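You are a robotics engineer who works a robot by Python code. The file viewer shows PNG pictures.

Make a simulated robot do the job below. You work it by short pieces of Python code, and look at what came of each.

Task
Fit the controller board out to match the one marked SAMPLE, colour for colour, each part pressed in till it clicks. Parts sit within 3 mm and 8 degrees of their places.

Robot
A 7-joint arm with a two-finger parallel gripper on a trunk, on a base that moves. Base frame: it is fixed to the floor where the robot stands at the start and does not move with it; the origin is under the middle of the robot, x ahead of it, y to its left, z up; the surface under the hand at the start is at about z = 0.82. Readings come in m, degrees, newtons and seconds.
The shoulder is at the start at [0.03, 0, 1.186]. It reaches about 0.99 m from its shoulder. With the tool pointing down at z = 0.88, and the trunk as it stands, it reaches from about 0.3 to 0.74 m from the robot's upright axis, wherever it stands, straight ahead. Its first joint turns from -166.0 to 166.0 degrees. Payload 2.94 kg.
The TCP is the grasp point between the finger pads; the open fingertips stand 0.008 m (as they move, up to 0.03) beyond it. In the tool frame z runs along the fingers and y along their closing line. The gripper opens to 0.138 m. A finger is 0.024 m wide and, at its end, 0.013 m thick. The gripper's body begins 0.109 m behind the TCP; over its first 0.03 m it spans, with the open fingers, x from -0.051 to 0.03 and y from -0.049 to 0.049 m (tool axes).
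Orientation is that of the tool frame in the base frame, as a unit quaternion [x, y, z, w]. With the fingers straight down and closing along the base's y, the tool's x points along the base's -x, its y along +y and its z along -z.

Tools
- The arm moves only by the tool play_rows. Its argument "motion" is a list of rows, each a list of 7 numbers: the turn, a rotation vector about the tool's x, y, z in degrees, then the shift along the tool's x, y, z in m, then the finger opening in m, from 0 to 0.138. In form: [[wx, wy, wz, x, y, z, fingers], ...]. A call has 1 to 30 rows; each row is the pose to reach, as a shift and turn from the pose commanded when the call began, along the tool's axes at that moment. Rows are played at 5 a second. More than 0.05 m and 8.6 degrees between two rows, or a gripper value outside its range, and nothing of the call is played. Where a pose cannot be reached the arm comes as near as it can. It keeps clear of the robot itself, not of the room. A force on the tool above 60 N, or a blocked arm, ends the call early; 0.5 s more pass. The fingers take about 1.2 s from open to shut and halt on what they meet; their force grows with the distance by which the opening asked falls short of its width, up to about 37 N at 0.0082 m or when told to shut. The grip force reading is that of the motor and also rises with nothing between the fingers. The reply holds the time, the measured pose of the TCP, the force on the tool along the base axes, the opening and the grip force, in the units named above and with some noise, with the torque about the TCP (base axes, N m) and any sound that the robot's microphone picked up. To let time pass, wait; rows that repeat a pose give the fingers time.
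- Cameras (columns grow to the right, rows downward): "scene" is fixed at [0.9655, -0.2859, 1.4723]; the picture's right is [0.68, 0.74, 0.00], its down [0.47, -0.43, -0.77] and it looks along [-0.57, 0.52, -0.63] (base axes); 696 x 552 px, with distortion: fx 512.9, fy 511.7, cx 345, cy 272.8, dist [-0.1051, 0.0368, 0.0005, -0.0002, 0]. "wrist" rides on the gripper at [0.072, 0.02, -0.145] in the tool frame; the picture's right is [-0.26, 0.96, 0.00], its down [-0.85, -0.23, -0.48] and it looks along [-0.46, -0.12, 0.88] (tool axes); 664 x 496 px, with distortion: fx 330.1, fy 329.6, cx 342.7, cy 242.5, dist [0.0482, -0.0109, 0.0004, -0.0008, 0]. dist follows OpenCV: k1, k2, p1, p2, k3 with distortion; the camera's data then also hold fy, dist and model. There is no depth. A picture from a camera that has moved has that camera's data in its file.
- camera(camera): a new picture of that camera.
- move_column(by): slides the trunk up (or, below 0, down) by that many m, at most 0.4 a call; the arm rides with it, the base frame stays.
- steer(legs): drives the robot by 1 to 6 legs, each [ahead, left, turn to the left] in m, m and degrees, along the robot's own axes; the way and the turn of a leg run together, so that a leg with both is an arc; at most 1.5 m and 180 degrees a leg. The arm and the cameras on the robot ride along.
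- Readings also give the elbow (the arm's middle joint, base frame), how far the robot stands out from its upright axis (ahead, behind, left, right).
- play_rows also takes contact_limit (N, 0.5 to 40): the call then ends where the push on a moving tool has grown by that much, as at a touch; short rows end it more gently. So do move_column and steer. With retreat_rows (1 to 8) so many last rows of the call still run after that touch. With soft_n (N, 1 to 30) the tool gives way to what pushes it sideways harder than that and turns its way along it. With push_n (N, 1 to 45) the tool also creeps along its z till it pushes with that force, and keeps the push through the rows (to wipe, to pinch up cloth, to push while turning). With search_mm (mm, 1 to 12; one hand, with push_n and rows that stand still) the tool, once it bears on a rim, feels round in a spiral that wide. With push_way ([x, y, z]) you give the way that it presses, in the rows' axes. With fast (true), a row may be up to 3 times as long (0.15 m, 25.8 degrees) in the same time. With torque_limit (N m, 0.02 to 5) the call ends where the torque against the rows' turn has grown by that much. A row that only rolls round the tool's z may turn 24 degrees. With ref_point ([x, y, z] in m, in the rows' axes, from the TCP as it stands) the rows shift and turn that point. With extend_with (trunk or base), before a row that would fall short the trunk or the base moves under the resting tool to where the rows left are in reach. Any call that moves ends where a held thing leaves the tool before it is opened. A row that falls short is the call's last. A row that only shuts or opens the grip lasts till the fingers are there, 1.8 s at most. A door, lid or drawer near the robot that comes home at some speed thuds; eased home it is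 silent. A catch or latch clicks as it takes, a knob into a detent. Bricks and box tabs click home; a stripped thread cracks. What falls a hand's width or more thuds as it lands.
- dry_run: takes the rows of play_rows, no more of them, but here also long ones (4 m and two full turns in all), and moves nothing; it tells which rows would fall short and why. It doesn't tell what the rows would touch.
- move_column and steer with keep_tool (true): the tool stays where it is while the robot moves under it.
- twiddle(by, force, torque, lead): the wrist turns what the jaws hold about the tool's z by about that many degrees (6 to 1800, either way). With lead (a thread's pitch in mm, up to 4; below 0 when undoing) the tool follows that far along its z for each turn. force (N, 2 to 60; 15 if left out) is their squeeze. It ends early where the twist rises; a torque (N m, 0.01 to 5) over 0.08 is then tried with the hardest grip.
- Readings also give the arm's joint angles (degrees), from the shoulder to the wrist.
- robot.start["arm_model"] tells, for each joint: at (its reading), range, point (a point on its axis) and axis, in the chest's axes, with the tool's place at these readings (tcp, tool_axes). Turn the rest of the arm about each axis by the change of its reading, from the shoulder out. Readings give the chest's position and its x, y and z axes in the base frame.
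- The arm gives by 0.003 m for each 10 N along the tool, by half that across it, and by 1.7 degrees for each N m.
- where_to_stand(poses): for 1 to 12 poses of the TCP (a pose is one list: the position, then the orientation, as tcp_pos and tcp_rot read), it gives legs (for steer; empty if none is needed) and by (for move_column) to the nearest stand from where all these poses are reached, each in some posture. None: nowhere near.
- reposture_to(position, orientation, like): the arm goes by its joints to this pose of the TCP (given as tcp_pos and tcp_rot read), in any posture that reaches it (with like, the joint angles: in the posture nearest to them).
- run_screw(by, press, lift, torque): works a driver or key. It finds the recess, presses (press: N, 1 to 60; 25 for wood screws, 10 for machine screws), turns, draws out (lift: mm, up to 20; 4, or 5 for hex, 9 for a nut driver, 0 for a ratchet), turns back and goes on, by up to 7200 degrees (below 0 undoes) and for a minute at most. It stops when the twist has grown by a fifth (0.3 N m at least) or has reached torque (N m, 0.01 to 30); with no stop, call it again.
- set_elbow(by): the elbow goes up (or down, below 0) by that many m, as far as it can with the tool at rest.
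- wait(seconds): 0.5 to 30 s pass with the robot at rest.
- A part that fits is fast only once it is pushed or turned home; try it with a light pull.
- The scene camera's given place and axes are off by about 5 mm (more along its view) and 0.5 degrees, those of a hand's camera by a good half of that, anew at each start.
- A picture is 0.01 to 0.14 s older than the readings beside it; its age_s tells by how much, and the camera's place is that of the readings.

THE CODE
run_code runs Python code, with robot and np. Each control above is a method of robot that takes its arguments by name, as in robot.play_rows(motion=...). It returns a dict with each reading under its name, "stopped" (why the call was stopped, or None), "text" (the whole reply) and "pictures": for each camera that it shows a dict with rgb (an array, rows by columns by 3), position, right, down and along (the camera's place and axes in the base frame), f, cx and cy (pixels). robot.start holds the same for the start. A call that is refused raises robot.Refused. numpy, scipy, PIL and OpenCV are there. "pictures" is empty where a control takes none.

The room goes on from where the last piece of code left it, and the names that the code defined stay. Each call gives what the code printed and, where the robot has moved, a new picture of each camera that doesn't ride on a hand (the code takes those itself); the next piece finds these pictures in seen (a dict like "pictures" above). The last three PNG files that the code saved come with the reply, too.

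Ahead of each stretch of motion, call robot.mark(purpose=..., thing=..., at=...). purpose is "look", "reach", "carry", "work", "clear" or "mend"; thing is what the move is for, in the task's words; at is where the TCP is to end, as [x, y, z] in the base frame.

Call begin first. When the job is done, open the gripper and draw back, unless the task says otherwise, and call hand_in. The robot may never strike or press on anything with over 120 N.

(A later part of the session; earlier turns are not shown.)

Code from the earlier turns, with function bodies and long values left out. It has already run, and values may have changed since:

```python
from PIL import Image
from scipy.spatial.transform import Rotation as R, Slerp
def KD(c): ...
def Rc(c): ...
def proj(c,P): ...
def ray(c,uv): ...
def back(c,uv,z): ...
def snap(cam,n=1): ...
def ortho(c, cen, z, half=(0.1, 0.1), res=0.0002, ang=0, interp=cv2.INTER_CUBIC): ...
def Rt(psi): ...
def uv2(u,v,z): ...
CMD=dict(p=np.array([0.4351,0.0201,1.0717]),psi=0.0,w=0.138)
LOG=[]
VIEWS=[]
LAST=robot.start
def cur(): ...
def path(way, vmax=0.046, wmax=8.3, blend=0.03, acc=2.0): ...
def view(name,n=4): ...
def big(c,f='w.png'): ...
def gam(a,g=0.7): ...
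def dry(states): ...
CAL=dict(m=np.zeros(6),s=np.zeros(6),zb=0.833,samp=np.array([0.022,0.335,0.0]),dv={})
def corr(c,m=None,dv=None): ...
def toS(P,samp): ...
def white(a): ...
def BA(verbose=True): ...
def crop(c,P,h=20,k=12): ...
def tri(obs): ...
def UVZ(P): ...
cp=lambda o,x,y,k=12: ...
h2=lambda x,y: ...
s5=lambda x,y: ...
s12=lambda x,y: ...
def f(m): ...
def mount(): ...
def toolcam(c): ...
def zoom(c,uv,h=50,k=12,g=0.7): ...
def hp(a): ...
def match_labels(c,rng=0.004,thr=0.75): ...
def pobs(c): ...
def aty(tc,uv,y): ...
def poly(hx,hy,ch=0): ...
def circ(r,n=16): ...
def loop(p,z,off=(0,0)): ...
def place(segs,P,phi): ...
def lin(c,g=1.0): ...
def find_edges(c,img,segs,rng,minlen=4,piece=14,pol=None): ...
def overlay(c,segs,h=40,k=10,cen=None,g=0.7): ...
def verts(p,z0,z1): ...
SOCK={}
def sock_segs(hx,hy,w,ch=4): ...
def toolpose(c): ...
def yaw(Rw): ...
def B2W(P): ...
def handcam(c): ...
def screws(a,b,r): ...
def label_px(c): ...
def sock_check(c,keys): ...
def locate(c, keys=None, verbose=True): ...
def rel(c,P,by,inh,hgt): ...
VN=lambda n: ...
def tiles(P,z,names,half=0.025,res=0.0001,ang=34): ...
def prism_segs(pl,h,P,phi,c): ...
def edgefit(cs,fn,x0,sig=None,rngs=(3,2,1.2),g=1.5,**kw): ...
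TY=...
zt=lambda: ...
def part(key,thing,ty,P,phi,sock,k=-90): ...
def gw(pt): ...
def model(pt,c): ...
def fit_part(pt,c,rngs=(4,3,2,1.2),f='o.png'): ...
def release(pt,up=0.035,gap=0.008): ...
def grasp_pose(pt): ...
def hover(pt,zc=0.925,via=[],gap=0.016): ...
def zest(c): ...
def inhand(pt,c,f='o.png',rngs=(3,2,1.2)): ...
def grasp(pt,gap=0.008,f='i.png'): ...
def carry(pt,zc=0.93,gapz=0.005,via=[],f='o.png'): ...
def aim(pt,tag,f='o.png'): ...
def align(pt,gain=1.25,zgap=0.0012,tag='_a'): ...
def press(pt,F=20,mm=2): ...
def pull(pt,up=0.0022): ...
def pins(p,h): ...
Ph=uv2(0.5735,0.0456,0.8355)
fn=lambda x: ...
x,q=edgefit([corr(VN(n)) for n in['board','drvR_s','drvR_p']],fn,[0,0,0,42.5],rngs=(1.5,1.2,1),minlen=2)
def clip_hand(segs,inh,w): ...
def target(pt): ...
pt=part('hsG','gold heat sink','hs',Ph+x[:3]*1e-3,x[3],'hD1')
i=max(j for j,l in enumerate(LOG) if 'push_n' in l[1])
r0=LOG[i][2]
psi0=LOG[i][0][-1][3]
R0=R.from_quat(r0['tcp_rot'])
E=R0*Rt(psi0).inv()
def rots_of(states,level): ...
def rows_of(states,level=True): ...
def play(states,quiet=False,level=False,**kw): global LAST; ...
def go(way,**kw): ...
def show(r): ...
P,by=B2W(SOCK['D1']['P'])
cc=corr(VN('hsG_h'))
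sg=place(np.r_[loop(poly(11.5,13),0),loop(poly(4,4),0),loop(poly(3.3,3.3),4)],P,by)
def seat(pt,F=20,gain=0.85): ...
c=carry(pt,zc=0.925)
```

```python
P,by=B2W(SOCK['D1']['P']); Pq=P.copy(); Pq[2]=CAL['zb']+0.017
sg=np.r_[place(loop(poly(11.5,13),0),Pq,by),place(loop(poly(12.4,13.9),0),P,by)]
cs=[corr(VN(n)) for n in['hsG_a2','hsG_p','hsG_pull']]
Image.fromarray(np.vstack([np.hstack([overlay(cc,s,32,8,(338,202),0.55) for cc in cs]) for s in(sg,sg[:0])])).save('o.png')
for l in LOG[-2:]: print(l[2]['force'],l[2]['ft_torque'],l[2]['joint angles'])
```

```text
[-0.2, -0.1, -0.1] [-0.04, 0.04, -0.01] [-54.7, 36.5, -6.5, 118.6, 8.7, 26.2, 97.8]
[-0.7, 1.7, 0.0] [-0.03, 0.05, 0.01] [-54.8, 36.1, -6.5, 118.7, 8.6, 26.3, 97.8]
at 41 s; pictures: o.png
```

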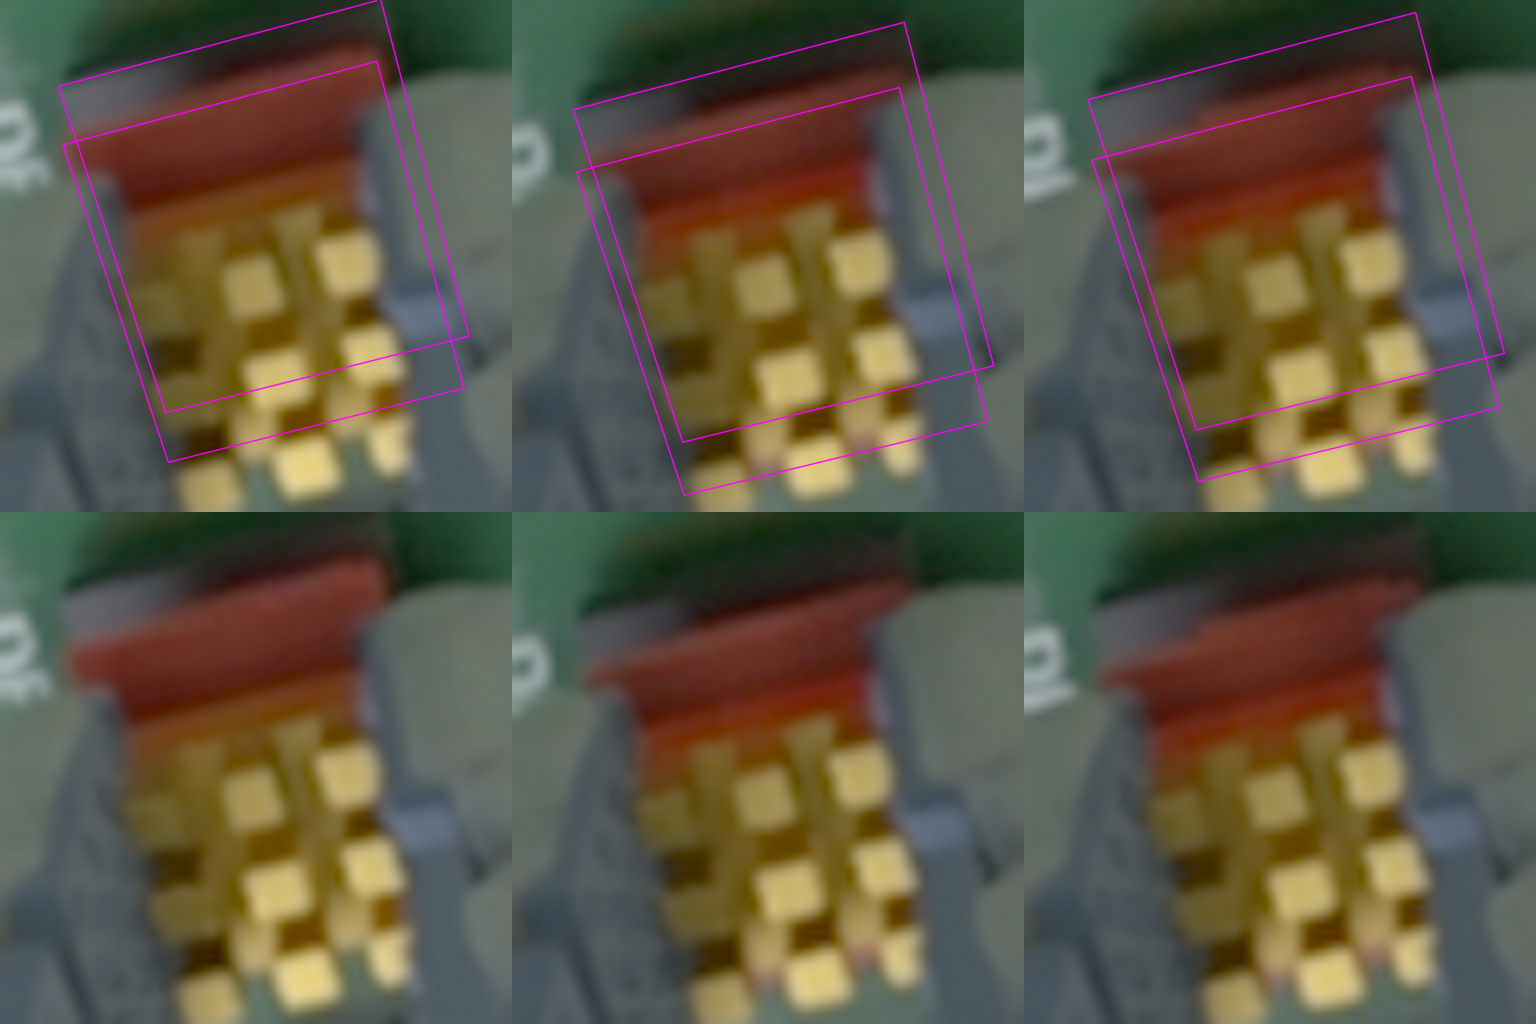

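```python
s=cur(); s[2]+=0.005; s[3]=by-90
robot.mark(purpose='mend',thing='red driver with gold heat sink',at=[float(a) for a in s[:3]-[0,0,0.007]])
go([s]); aim(pt,'_m1',None)
s=cur(); s[:2]-=0.8*pt['d'][:2]; z0=s[2]; zs=z0-pt['d'][2]-0.0044
st=[np.r_[s[:2],z,s[3:]] for z in np.linspace(z0,zs-0.002,6)[1:]]
r=play(st+[st[-1]],contact_limit=18); aim(pt,'_m2','p.png')
```

```text
t 41.9 tcp [0.3028, 0.3139, 0.8897] rot [0.468, 0.884, 0.001, 0.0] F [-0.3, 0.8, 0.3] w 0.0172 g 36.6 J [-55, 35, -6, 120, 8, 26, 97] 
hsG_m1 9 labels, rms 0.05 [-1.62 -0.35  1.26] [ 0.02  0.1  -0.21]
tool-cmd [-0.2 -1.3  0.1] read-cmd [-0.5 -1.2  1.1] bottom-socket [ 0.22 -1.19  2.96] yaw 0.34 tilt [ 0.15 -0.02]
t 43.2 tcp [0.3019, 0.3147, 0.8818] rot [0.468, 0.884, -0.002, 0.001] F [-0.3, -3.7, 8.9] w 0.0172 g 36.4 J [-55, 36, -6, 119, 9, 25, 98] heard: snap
hsG_m2 9 labels, rms 0.03 [-1.05 -0.88  0.96] [ 0.07  0.05 -0.04]
tool-cmd [-0.7 -1.2  2.3] read-cmd [-0.6 -1.   2.6] bottom-socket [-0.56 -0.26 -4.24] yaw 0.14 tilt [-0.06 -0.14]
at 43 s; pictures: scene, p.png
```

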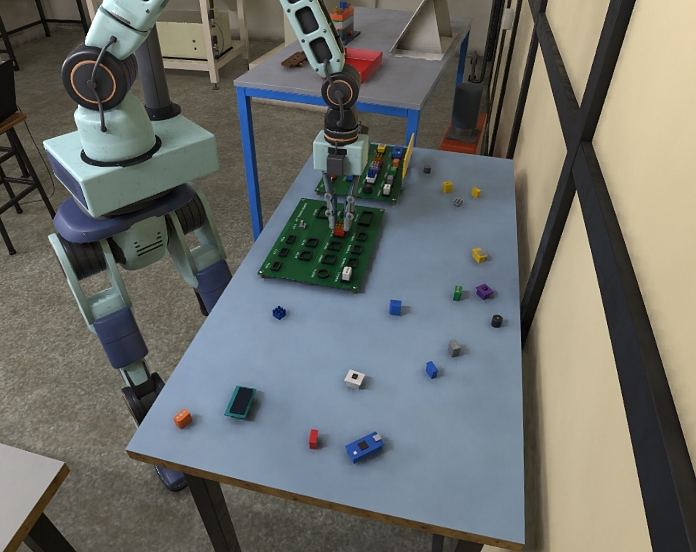

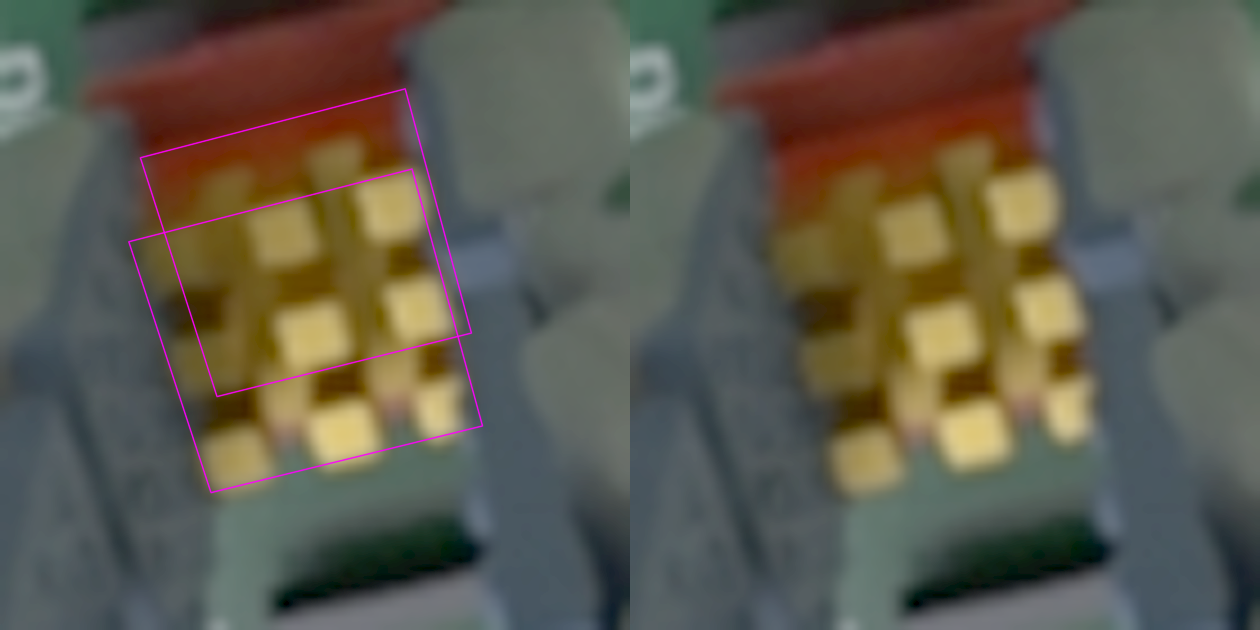

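```python
def pull(pt,N=2.5):
    F=np.array(LAST.get('mean force',LAST['force'])) if LAST['stopped'] is None else np.array(LAST['force'])
    z0=pt['d'][2]; s0=cur(); s=cur(); s[2]+=(F[2]+N)*0.00027; s[:2]+=F[:2]*0.0001
    r=play([(s0+s)/2,s,s],contact_limit=25); aim(pt,'_pull',None); VIEWS[-1]['obs']=[]
    pt['rose']=(pt['d'][2]-z0)*1e3; print('PULL force',r.get('mean force'),r['force'],'rose mm',round(pt['rose'],2)); return r
r=pull(pt)
```

```text
t 44.0 tcp [0.3019, 0.3147, 0.8818] rot [0.468, 0.884, -0.002, 0.001] F [0.1, -2.6, 0.7] w 0.0172 g 37.2 J [-55, 36, -6, 119, 9, 25, 98] 
hsG_pull 9 labels, rms 0.03 [-1.1  -1.05  0.91] [-0.01  0.06 -0.06]
tool-cmd [-0.5 -0.9 -0.8] read-cmd [-0.4 -0.7 -0.5] bottom-socket [-0.55 -0.24 -4.24] yaw 0.18 tilt [-0.06 -0.19]
PULL force None [0.1, -2.6, 0.7] rose mm -0.0
at 44 s; pictures: scene
```

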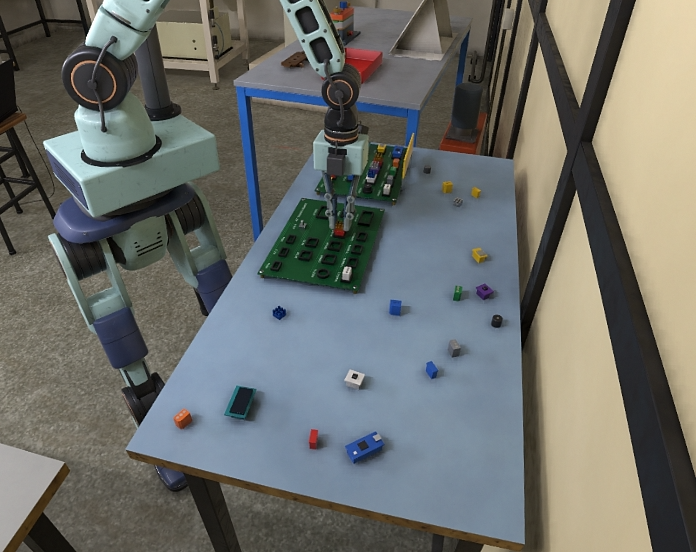

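```python
def pull(pt,N=3.0):
    F=np.array(LAST.get('mean force',LAST['force'])) if LAST['stopped'] is None else np.array(LAST['force'])
    z0=pt['d'][2]; s=cur(); s[2]+=(F[2]+N)*0.00034; s[:2]+=F[:2]*0.00012
    r=play([s,s,s],contact_limit=25); aim(pt,'_pull',None); VIEWS[-1]['obs']=[]
    pt['rose']=(pt['d'][2]-z0)*1e3; print('PULL force',r.get('mean force'),r['force'],'rose mm',round(pt['rose'],2)); return r
r=pull(pt,2.5)
Image.fromarray(np.vstack([tiles(uv2(0.682,-0.033,0),0.843,['board','hsG_h','hsG_c']),tiles(uv2(0.73,-0.015,0),0.839,['S','hsG_h','hsG_c'],0.03,0.00012),tiles(uv2(0.718,0.097,0),0.838,['S','hsG_h','drvR_h'],0.03,0.00012)])).save('o.png')
```

```text
t 44.8 tcp [0.3015, 0.3153, 0.8833] rot [0.468, 0.884, -0.001, 0.001] F [0.42, -0.84, 0.32] w 0.0172 g 37.1 J [-55, 36, -6, 119, 9, 25, 98] heard: pop
hsG_pull 9 labels, rms 0.04 [-0.52  0.24  0.25] [-0.08  0.16 -0.02]
tool-cmd [-0.2 -0.3 -0.5] read-cmd [-0.2  0.2 -0.1] bottom-socket [-0.33  0.11 -2.9 ] yaw 0.19 tilt [ 0.1  -0.11]
PULL force [0.42, -0.84, 0.32] [-0.5, -1.5, 0.0] rose mm 1.34
at 45 s; pictures: scene, o.png
```

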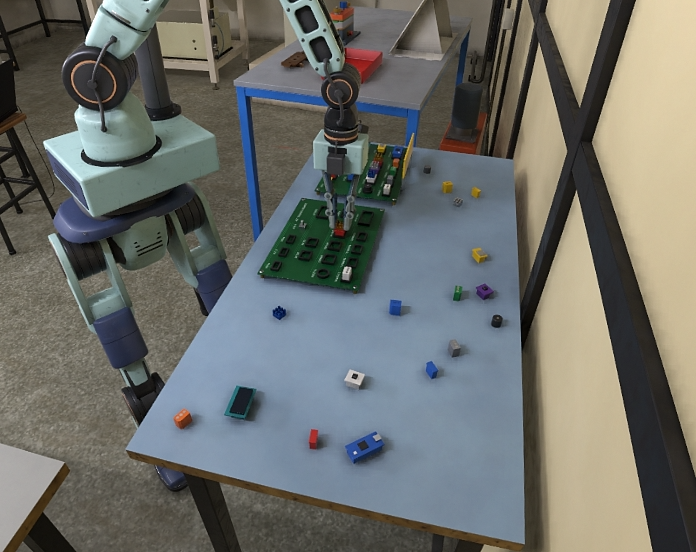

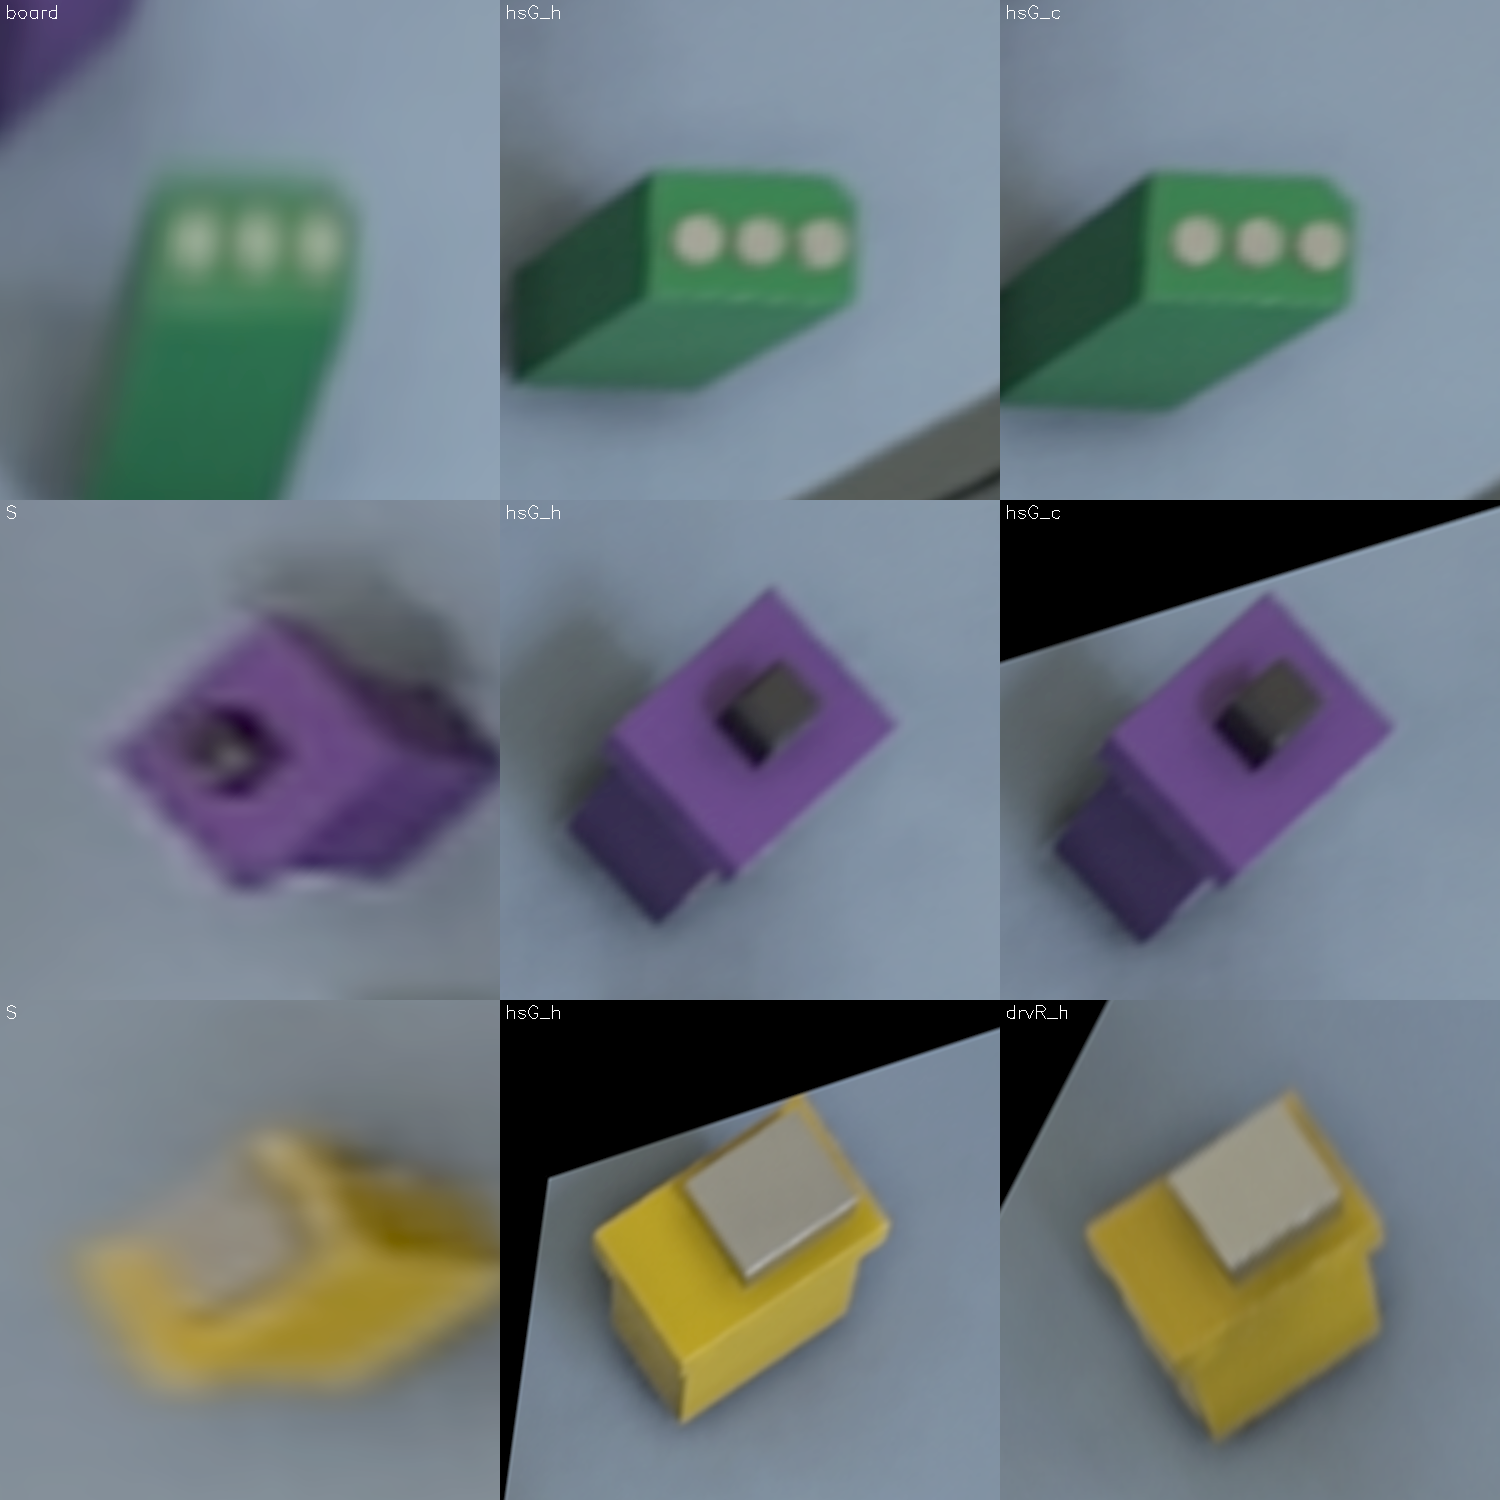

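```python
cs=[corr(c) for c in VIEWS[-4:]]; print([c['name'] for c in cs])
Image.fromarray(np.vstack([np.hstack([overlay(cc,s,28,7,(338,198),0.5) for cc in cs]) for s in(sg,sg[:0])])).save('o.png')
for l in LOG: 
    if l[1]: print(l[2]['time'],l[1],l[2]['force'],l[2].get('mean force'),l[2]['ft_torque'],l[2].get('heard'))
```

```text
['hsG_m1', 'hsG_m2', 'hsG_pull', 'hsG_pull']
15.4 {'push_n': 20, 'search_mm': 2} [-1.1, -2.1, 2.6] [0.1, -1.02, 7.31] [0.02, 0.02, 0.01] snap
16.2 {'contact_limit': 6} [-1.5, -2.7, -1.7] [-0.61, -1.77, -1.54] [-0.04, 0.0, 0.02] None
28.5 {'push_n': 20, 'search_mm': 2} [-2.0, -1.4, 3.9] [-0.54, -1.42, 7.75] [-0.07, -0.05, 0.0] snap
29.2 {'contact_limit': 8} [-1.4, -2.4, -4.7] [-1.84, -1.93, -5.21] [0.0, -0.04, -0.06] None
40.3 {'push_n': 20, 'search_mm': 2} [-0.2, -0.1, -0.1] [-0.83, -1.09, 7.39] [-0.04, 0.04, -0.01] snap, pop
41.0 {'contact_limit': 8} [-0.7, 1.7, 0.0] [-0.31, -0.26, 0.31] [-0.03, 0.05, 0.01] None
43.2 {'contact_limit': 18} [-0.3, -3.7, 8.9] None [-0.12, 0.03, 0.0] snap
44.0 {'contact_limit': 25} [0.1, -2.6, 0.7] None [-0.09, 0.0, 0.01] None
44.8 {'contact_limit': 25} [-0.5, -1.5, 0.0] [0.42, -0.84, 0.32] [-0.05, 0.01, 0.03] pop
at 45 s; pictures: o.png
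```

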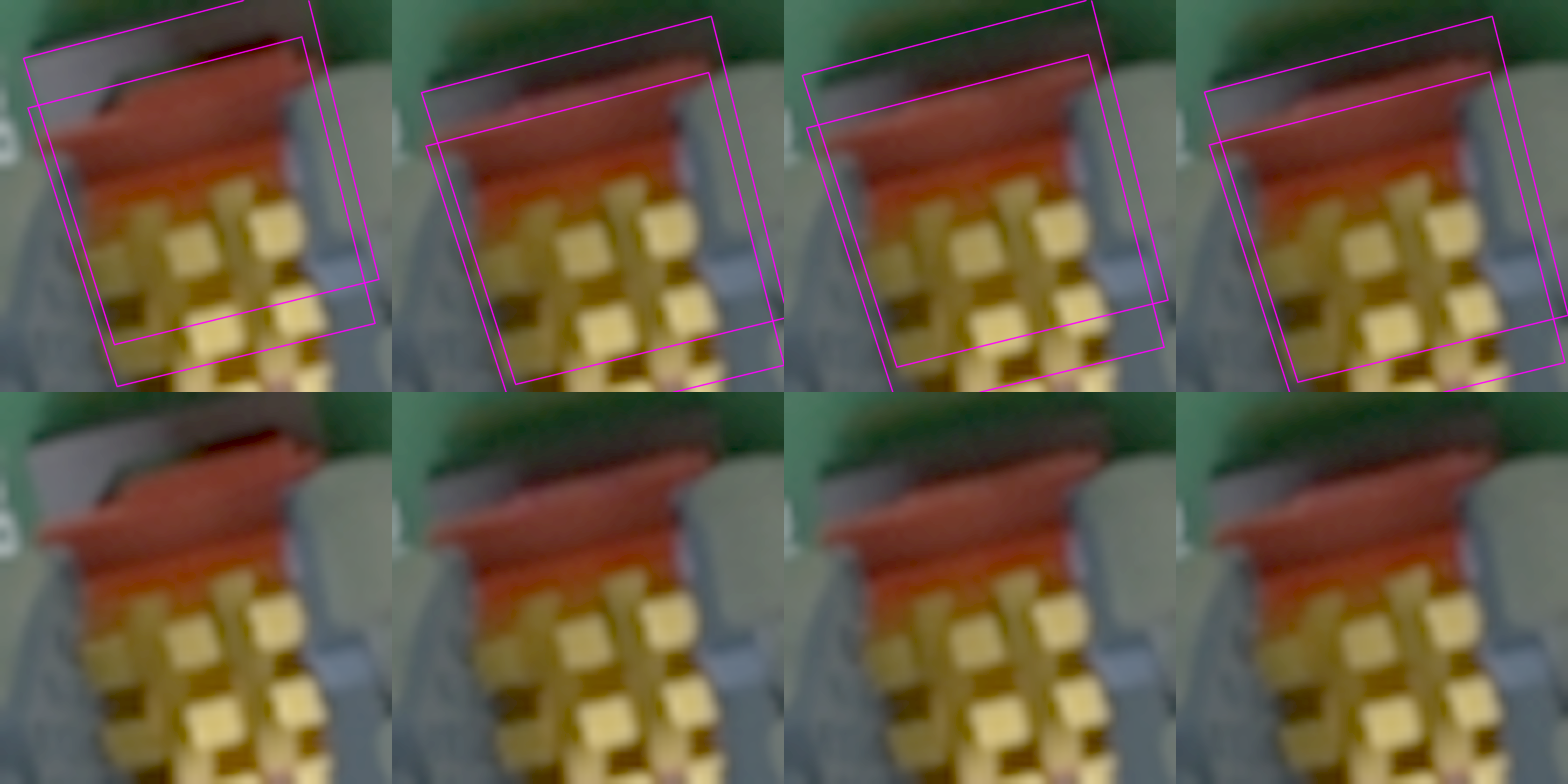

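```python
VIEWS[-2]['name']='hsG_pull1'
s=cur(); s[2]+=0.0062; s[:3]+=uv2(-0.0002,-0.0002,0)
robot.mark(purpose='mend',thing='red driver with gold heat sink',at=[float(a) for a in s[:3]-[0,0,0.007]])
go([s]); aim(pt,'_m3',None)
s=cur(); s[:2]-=0.7*(pt['d']-uv2(-0.0006,-0.00035,0))[:2]; z0=s[2]; zs=z0-pt['d'][2]-0.0044
st=[np.r_[s[:2],z,s[3:]] for z in np.linspace(z0,zs-0.005,7)[1:]]
r=play(st+[st[-1]]*2,contact_limit=30); aim(pt,'_m4','p.png'); print(r['force'],r['ft_torque'])
```

```text
t 45.6 tcp [0.3015, 0.3145, 0.8897] rot [0.468, 0.884, 0.0, 0.0] F [0.1, 0.2, -0.2] w 0.0172 g 36.5 J [-55, 35, -7, 120, 9, 26, 98] 
hsG_m3 9 labels, rms 0.03 [ 0.69 -0.13 -0.19] [-0.04  0.15 -0.  ]
tool-cmd [ 0.1 -0.1 -0.3] read-cmd [-0.4 -0.2  0.1] bottom-socket [-0.18  0.2   3.5 ] yaw 0.2 tilt [ 0.18 -0.03]
t 47.3 tcp [0.3019, 0.3143, 0.8822] rot [0.468, 0.884, 0.0, 0.0] F [-0.92, -1.51, 13.41] w 0.0172 g 36.6 J [-55, 36, -6, 119, 9, 25, 97] heard: snap
hsG_m4 9 labels, rms 0.03 [ 0.19 -0.14  0.91] [-0.02  0.06  0.05]
tool-cmd [ 0.1 -0.1  4.9] read-cmd [ 0.1 -0.2  5.5] bottom-socket [-0.58 -0.25 -4.21] yaw 0.2 tilt [ 0.07 -0.06]
[-0.5, -0.4, 12.4] [-0.11, 0.07, -0.01]
at 47 s; pictures: scene, p.png
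```

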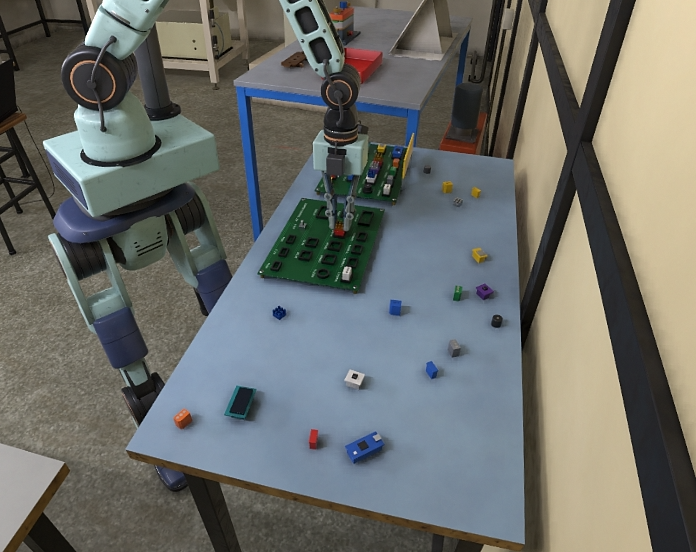

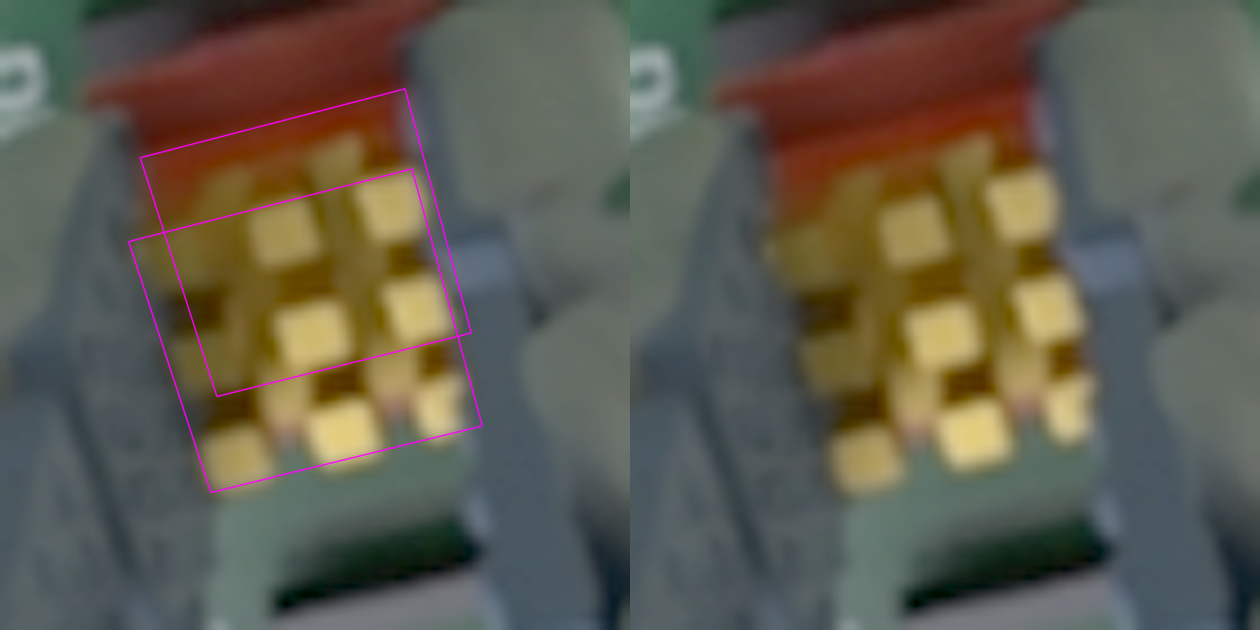

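```python
def pull(pt,over=0.0009,tag='_pull'):
    z0=pt['d'][2]; s0=cur(); s=cur(); s[2]+=(toolpose(VIEWS[-1])[0][2]-s0[2])-pt.get('zoff',0)+over
    r=play([s0+(s-s0)*t for t in(0.45,0.8,1,1,1)],contact_limit=35); aim(pt,tag,None); VIEWS[-1]['obs']=[]
    pt['rose']=(pt['d'][2]-z0)*1e3; print('PULL force',r.get('mean force'),r['force'],r['ft_torque'],'rose mm',round(pt['rose'],2)); return r
r=pull(pt,tag='_pull3')
```

```text
t 48.7 tcp [0.3019, 0.3142, 0.8828] rot [0.468, 0.884, 0.0, 0.0] F [0.62, 0.93, 0.12] w 0.0172 g 36.9 J [-55, 36, -6, 120, 9, 25, 97] heard: pop
hsG_pull3 9 labels, rms 0.04 [-0.76 -0.29  0.72] [-0.06  0.31 -0.  ]
tool-cmd [-0.4 -0.4  0.6] read-cmd [ 0.  -0.3  0.3] bottom-socket [-0.96 -0.53 -2.74] yaw 0.17 tilt [ 0.27 -0.05]
PULL force [0.62, 0.93, 0.12] [0.1, 0.0, 2.3] [0.03, 0.01, 0.0] rose mm 1.47
at 49 s; pictures: scene
```

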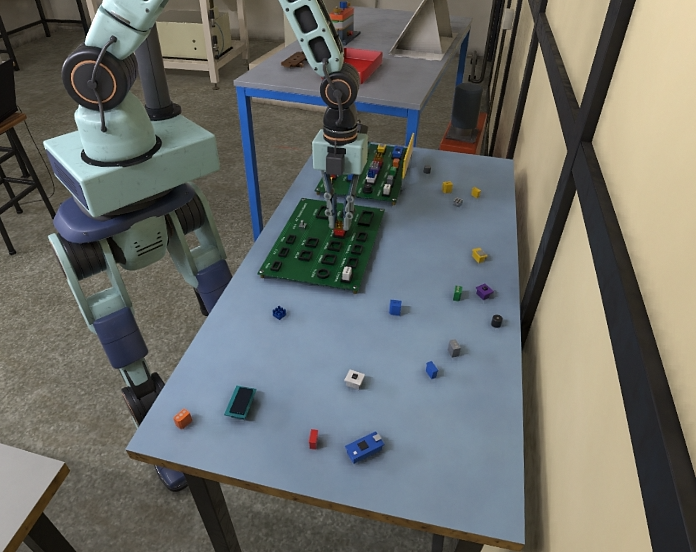

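```python
s=cur(); s[2]+=0.0058; s[:3]+=uv2(0.0001,0.0001,0)
robot.mark(purpose='mend',thing='red driver with gold heat sink',at=[float(a) for a in s[:3]-[0,0,0.007]])
go([s]); aim(pt,'_m5','o.png')
s=cur(); s[:2]-=0.7*(pt['d']-uv2(-0.0006,-0.0003,0))[:2]; z0=s[2]; zs=z0-pt['d'][2]-0.0042
st=[np.r_[s[:2],z,s[3:]] for z in np.linspace(z0,zs-0.0075,8)[1:]]
r=play(st+[st[-1]]*2,contact_limit=35); aim(pt,'_m6',None); print(r['force'],r['ft_torque'])
s0=cur(); s=cur(); s[2]=zs-0.0007
r=play([s0+(s-s0)*t for t in(0.35,0.65,0.85,0.95,1,1,1)]); aim(pt,'_m7','p.png'); print(r['force'],r['ft_torque'])
```

```text
t 49.4 tcp [0.3013, 0.3142, 0.8884] rot [0.468, 0.884, 0.0, 0.0] F [-0.5, -0.1, 0.5] w 0.0172 g 37.0 J [-55, 35, -7, 120, 9, 26, 97] 
hsG_m5 9 labels, rms 0.03 [-0.39 -0.02  1.4 ] [-0.05  0.17 -0.03]
tool-cmd [-0.5 -0.5 -0.2] read-cmd [-0.6 -0.1  0.1] bottom-socket [-1.02 -0.51  2.33] yaw 0.19 tilt [ 0.1  -0.05]
t 51.3 tcp [0.3017, 0.3145, 0.8813] rot [0.468, 0.884, 0.0, 0.0] F [-1.76, -2.11, 20.71] w 0.0172 g 37.1 J [-55, 36, -6, 119, 9, 25, 97] heard: snap
hsG_m6 9 labels, rms 0.03 [-0.15 -0.17  1.05] [-0.06  0.02  0.08]
tool-cmd [-0.3 -0.4  7.3] read-cmd [-0.4 -0.2  7.1] bottom-socket [-0.58 -0.31 -4.19] yaw 0.2 tilt [ 0.11 -0.04]
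[-1.4, -3.1, 20.0] [-0.11, 0.12, -0.01]
t 52.8 tcp [0.3018, 0.3146, 0.8813] rot [0.468, 0.884, 0.0, 0.0] F [-0.32, -0.1, 2.7] w 0.0172 g 36.9 J [-55, 36, -6, 120, 9, 25, 97] 
hsG_m7 9 labels, rms 0.03 [-0.04 -0.18  1.1 ] [-0.06  0.    0.07]
tool-cmd [-0.3 -0.4  0.5] read-cmd [-0.2 -0.2  0.3] bottom-socket [-0.57 -0.31 -4.24] yaw 0.2 tilt [ 0.09 -0.06]
[0.0, -0.3, 2.3] [0.01, 0.01, 0.01]
at 53 s; pictures: scene, o.png, p.png
```

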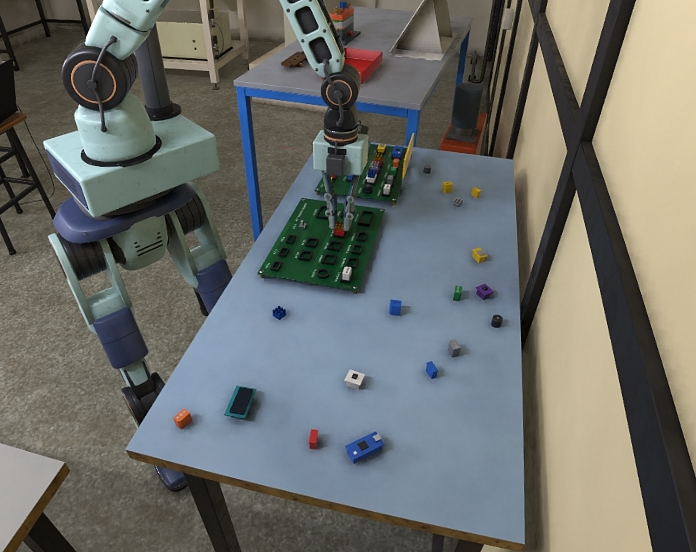

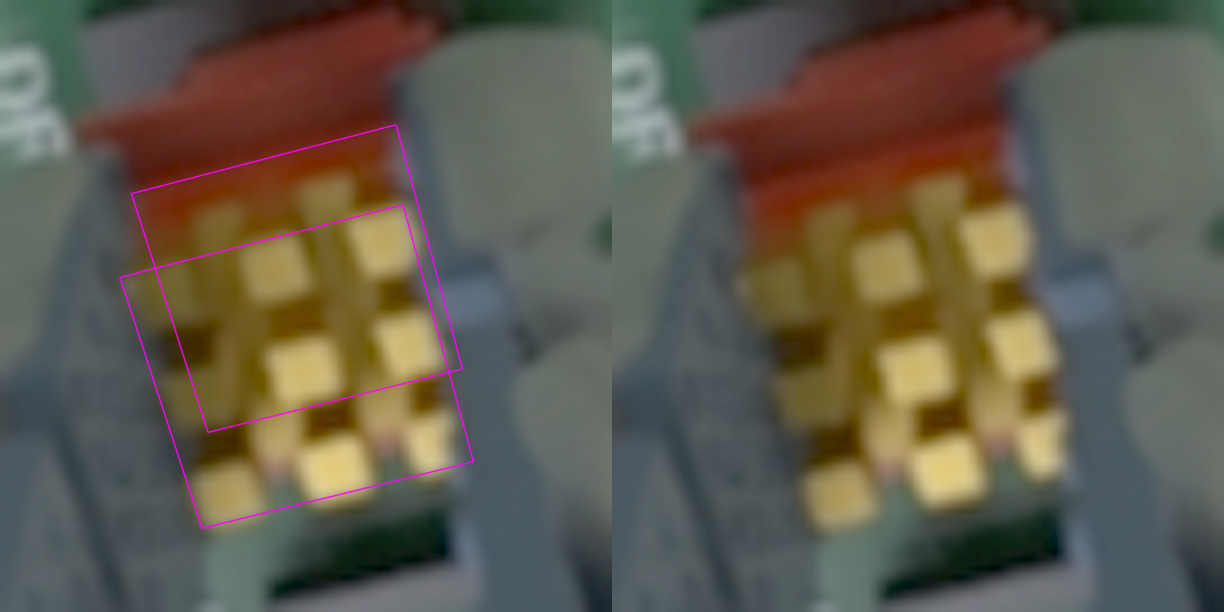

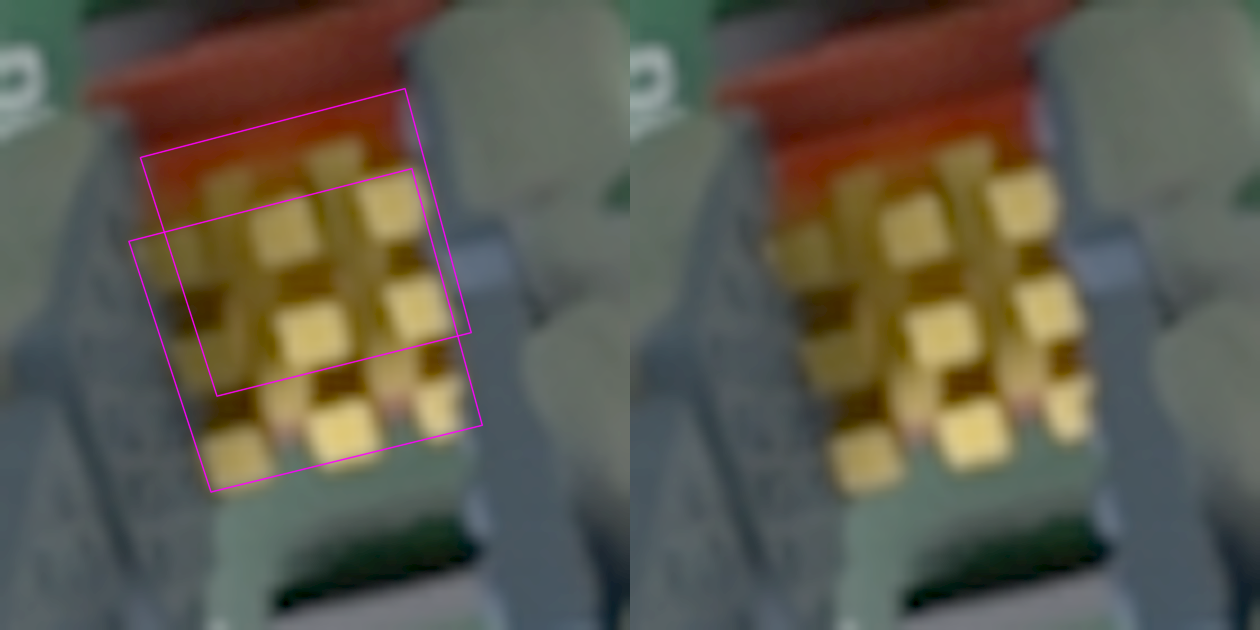

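```python
s0=cur(); s=cur(); s[2]+=0.0015
r=play([s0+(s-s0)*t for t in(0.35,0.65,0.85,1,1,1)]); aim(pt,'_m8',None); print(r['force'],r['ft_torque'])
```

```text
t 54.1 tcp [0.3018, 0.3146, 0.8813] rot [0.468, 0.884, 0.0, 0.0] F [0.18, -0.48, -0.42] w 0.0172 g 36.6 J [-55, 36, -6, 120, 9, 25, 97] 
hsG_m8 9 labels, rms 0.03 [-0.09 -0.2   1.07] [-0.06  0.01  0.08]
tool-cmd [-0.3 -0.4 -1. ] read-cmd [-0.2 -0.2 -1.2] bottom-socket [-0.57 -0.32 -4.25] yaw 0.2 tilt [ 0.07 -0.06]
[-0.1, 0.9, -0.1] [-0.01, -0.02, 0.0]
at 54 s; pictures: scene
```

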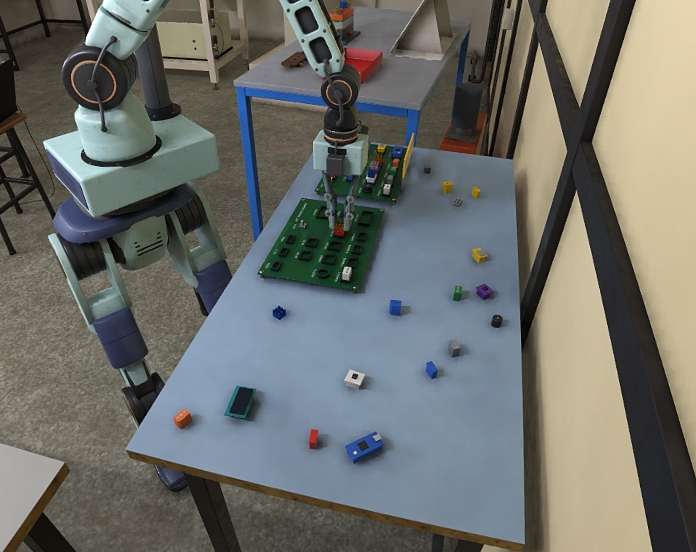

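```python
s0=cur(); s=cur(); s[2]+=0.0006
r=play([s0+(s-s0)*t for t in(0.5,1,1,1)]); aim(pt,'_m9',None); print(r['force'],r['ft_torque'])
```

```text
t 55.0 tcp [0.3018, 0.3146, 0.8813] rot [0.468, 0.884, 0.0, 0.0] F [0.37, 0.0, -2.64] w 0.0172 g 36.7 J [-55, 36, -6, 120, 9, 25, 97] 
hsG_m9 9 labels, rms 0.03 [-0.03 -0.18  1.09] [-0.07 -0.    0.07]
tool-cmd [-0.3 -0.4 -1.6] read-cmd [-0.2 -0.2 -1.8] bottom-socket [-0.57 -0.32 -4.27] yaw 0.19 tilt [ 0.03 -0.08]
[0.9, 0.7, -3.0] [-0.03, 0.01, 0.01]
at 55 s; pictures: scene
```

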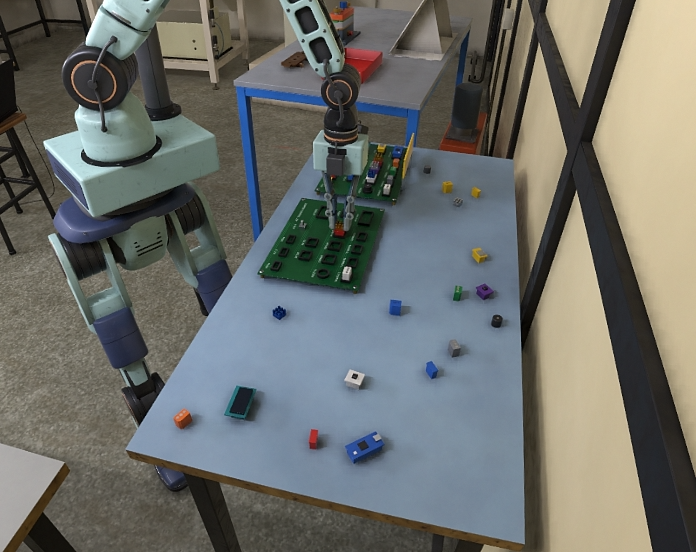

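```python
def rows_of(states,level=True):
    Ri=CMD['R'].inv(); out=[]
    for s,Rr in zip(states,rots_of(states,level)):
        rv=(Ri*Rr).as_rotvec(degrees=True); want=-(s[3]-CMD['psi'])
        if abs(rv[2]-want)>180: rv=rv-360*rv/np.linalg.norm(rv)
        out.append([round(float(x),6) for x in np.r_[rv,Ri.apply(np.array(s[:3])-CMD['p']),np.clip(s[4],0,0.138)]])
    return out
def go(way,**kw):
    st=path(way,**kw)
    while st:
        r=play(st[:30],level=True); st=st[30:]
        if r['stopped'] or r.get('heard'): raise RuntimeError('stopped: '+str(r['stopped'])+str(r.get('heard')))
    return r
def release(pt,up=0.035,gap=0.008):
    s=cur(); s[4]=LAST['width']+gap; s[2]-=0.0005; e=s.copy(); e[2]+=up
    robot.mark(purpose='clear',thing=pt['thing'],at=[float(a) for a in e[:3]])
    w=CMD['w']; CMD['w']=s[4]; st=path([e]); CMD['w']=w
    r=play([s]+st)
    if r['stopped'] or r.get('heard'): raise RuntimeError(str(r['stopped'])+str(r.get('heard')))
release(pt)
pt=part('termG','green terminal','term',uv2(0.683,-0.0333,0),-148,'T2',k=90)
c=hover(pt); fit_part(pt,c); big(c)
```

```text
t 56.4 tcp [0.3009, 0.3143, 0.9173] rot [0.468, 0.884, 0.0, 0.0] F [-0.3, -0.1, 0.9] w 0.0257 g 0.1 J [-56, 31, -8, 120, 8, 30, 98] 
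t 58.8 tcp [0.5845, 0.3549, 0.8874] rot [0.484, 0.875, -0.001, 0.0] F [-0.5, -0.5, 0.1] w 0.0284 g 0.2 J [-36, 65, -9, 56, 9, 60, 86] 
termG [ 0.6831 -0.0325  0.843 ] [  -0.32    0.72 -148.06] (29, 0.13, 0.89)
at 59 s; pictures: scene, o.png, w.png
```

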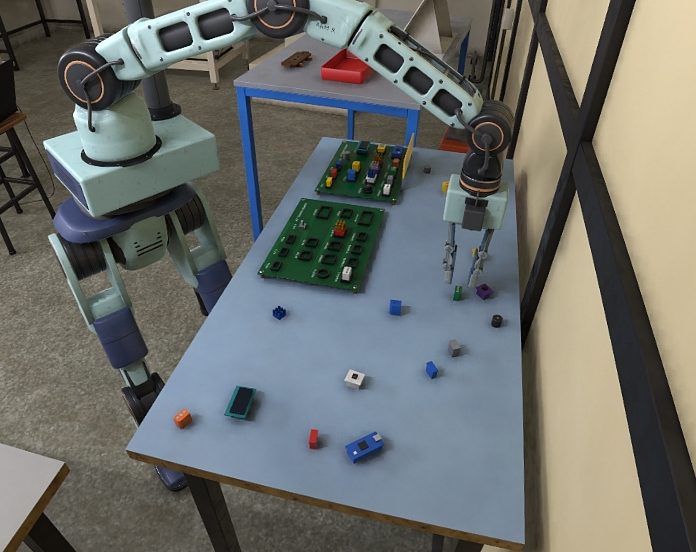

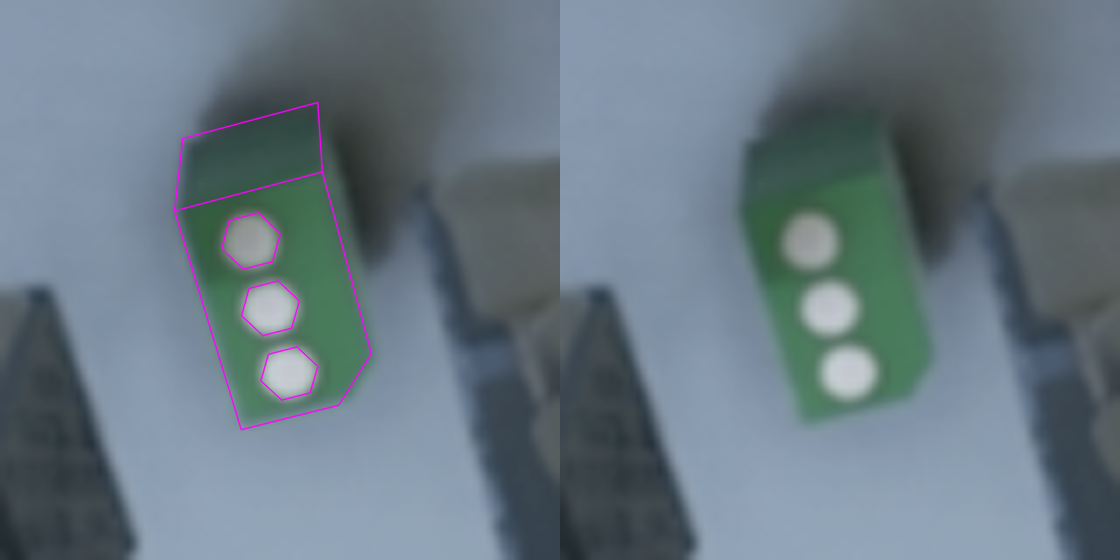

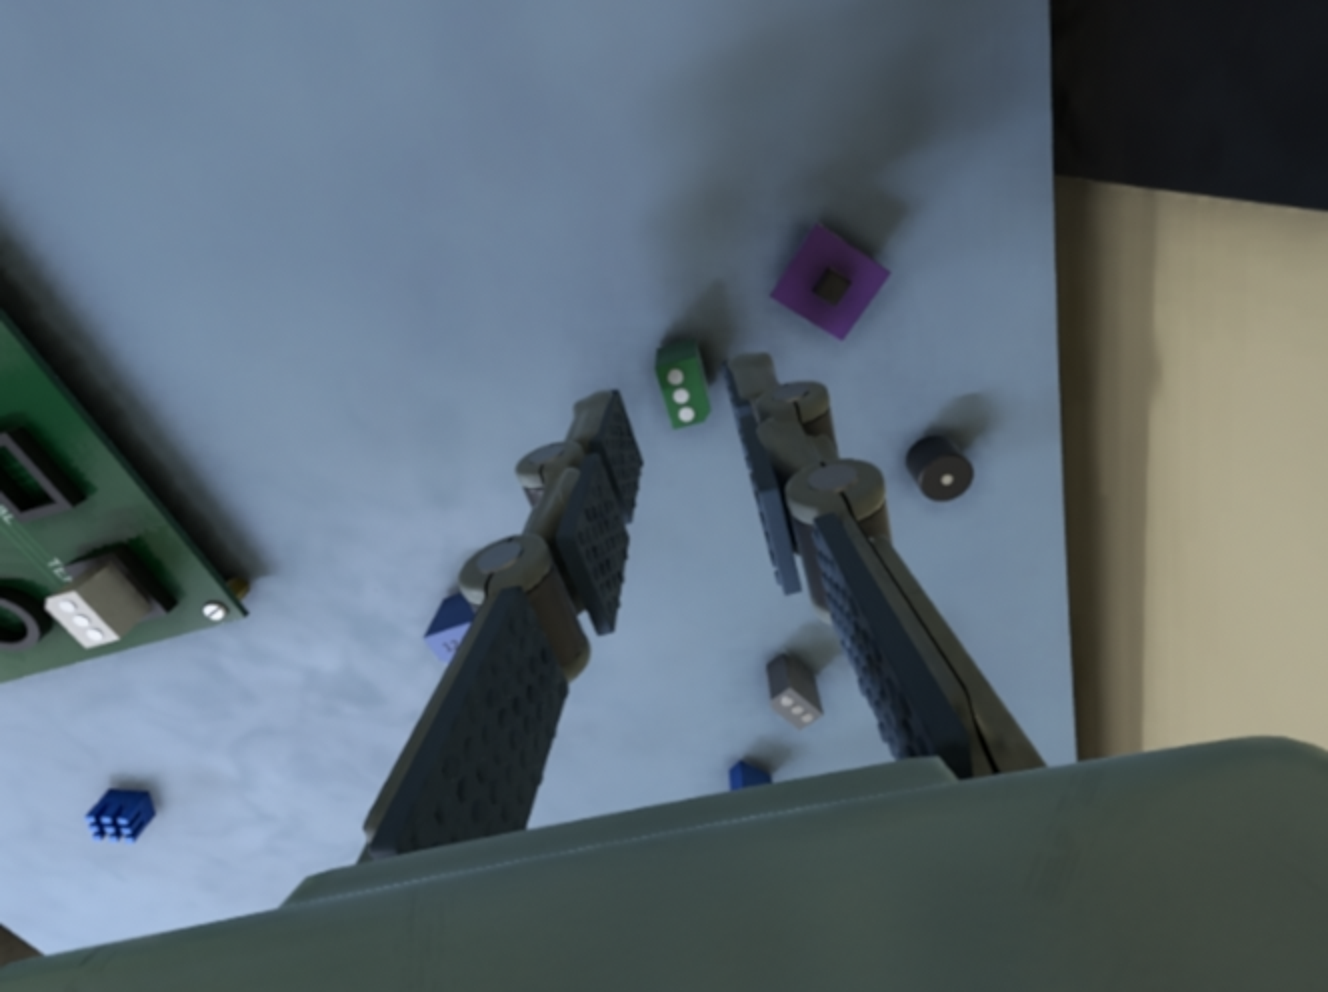

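```python
grasp(pt)
c=carry(pt,zc=0.935); big(c); BA(False); rel(c,*target(pt),pt['inh'],21); sock_check(c,['T3','D3','D2'])
```

```text
t 60.0 tcp [0.5839, 0.3573, 0.8588] rot [0.484, 0.875, 0.0, 0.001] F [1.0, 1.1, 0.6] w 0.0223 g 0.0 J [-36, 68, -8, 55, 9, 58, 86] 
t 60.7 tcp [0.5857, 0.3555, 0.8588] rot [0.484, 0.875, 0.0, 0.001] F [-0.25, -0.27, 0.11] w 0.0131 g 36.6 J [-36, 68, -8, 55, 9, 58, 86] 
z 0.8581 0.8588 0.8587 x guess -0.12
in hand [  1.55   0.11 -15.49 -90.04] (17, 0.07, 0.38)
t 66.5 tcp [0.3671, 0.3023, 0.8808] rot [0.883, -0.469, -0.001, 0.0] F [1.3, 0.0, 0.3] w 0.0131 g 36.5 J [-18, 43, 29, 112, -36, 34, -53] 
termG_s 11 labels, rms 0.03 [-0.13 -0.17 -0.21] [-0.07 -0.02 -0.01]
tool-cmd [ 0.4  1.5 -1.5] read-cmd [-0.1  0.8 -2.3] bottom-socket [0.35 1.64 3.47] yaw -0.02 tilt [-0.    0.21]
cost 69.9 mount mm [-0.17  3.74  1.57] deg [-0.09   0.43   0.239] zb 0.8366 sd [0.34 1.59 2.87] [0.028 0.058 0.094] 3.29
tool-cmd [ 0.5  1.5 -1.2] read-cmd [-0.1  0.8 -2.3] bottom-socket [0.38 1.48 3.05] yaw -0.04 tilt [-0.01  0.17]
   T3 [-0.1  -0.02 -0.09] (22, 0.06, 0.33)
   D3 [-0.15  0.12 -0.1 ] (25, 0.08, 0.27)
   D2 [-0.16  0.12 -0.2 ] (20, 0.04, 0.18)
at 67 s; pictures: scene, i.png, o.png, w.png
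```

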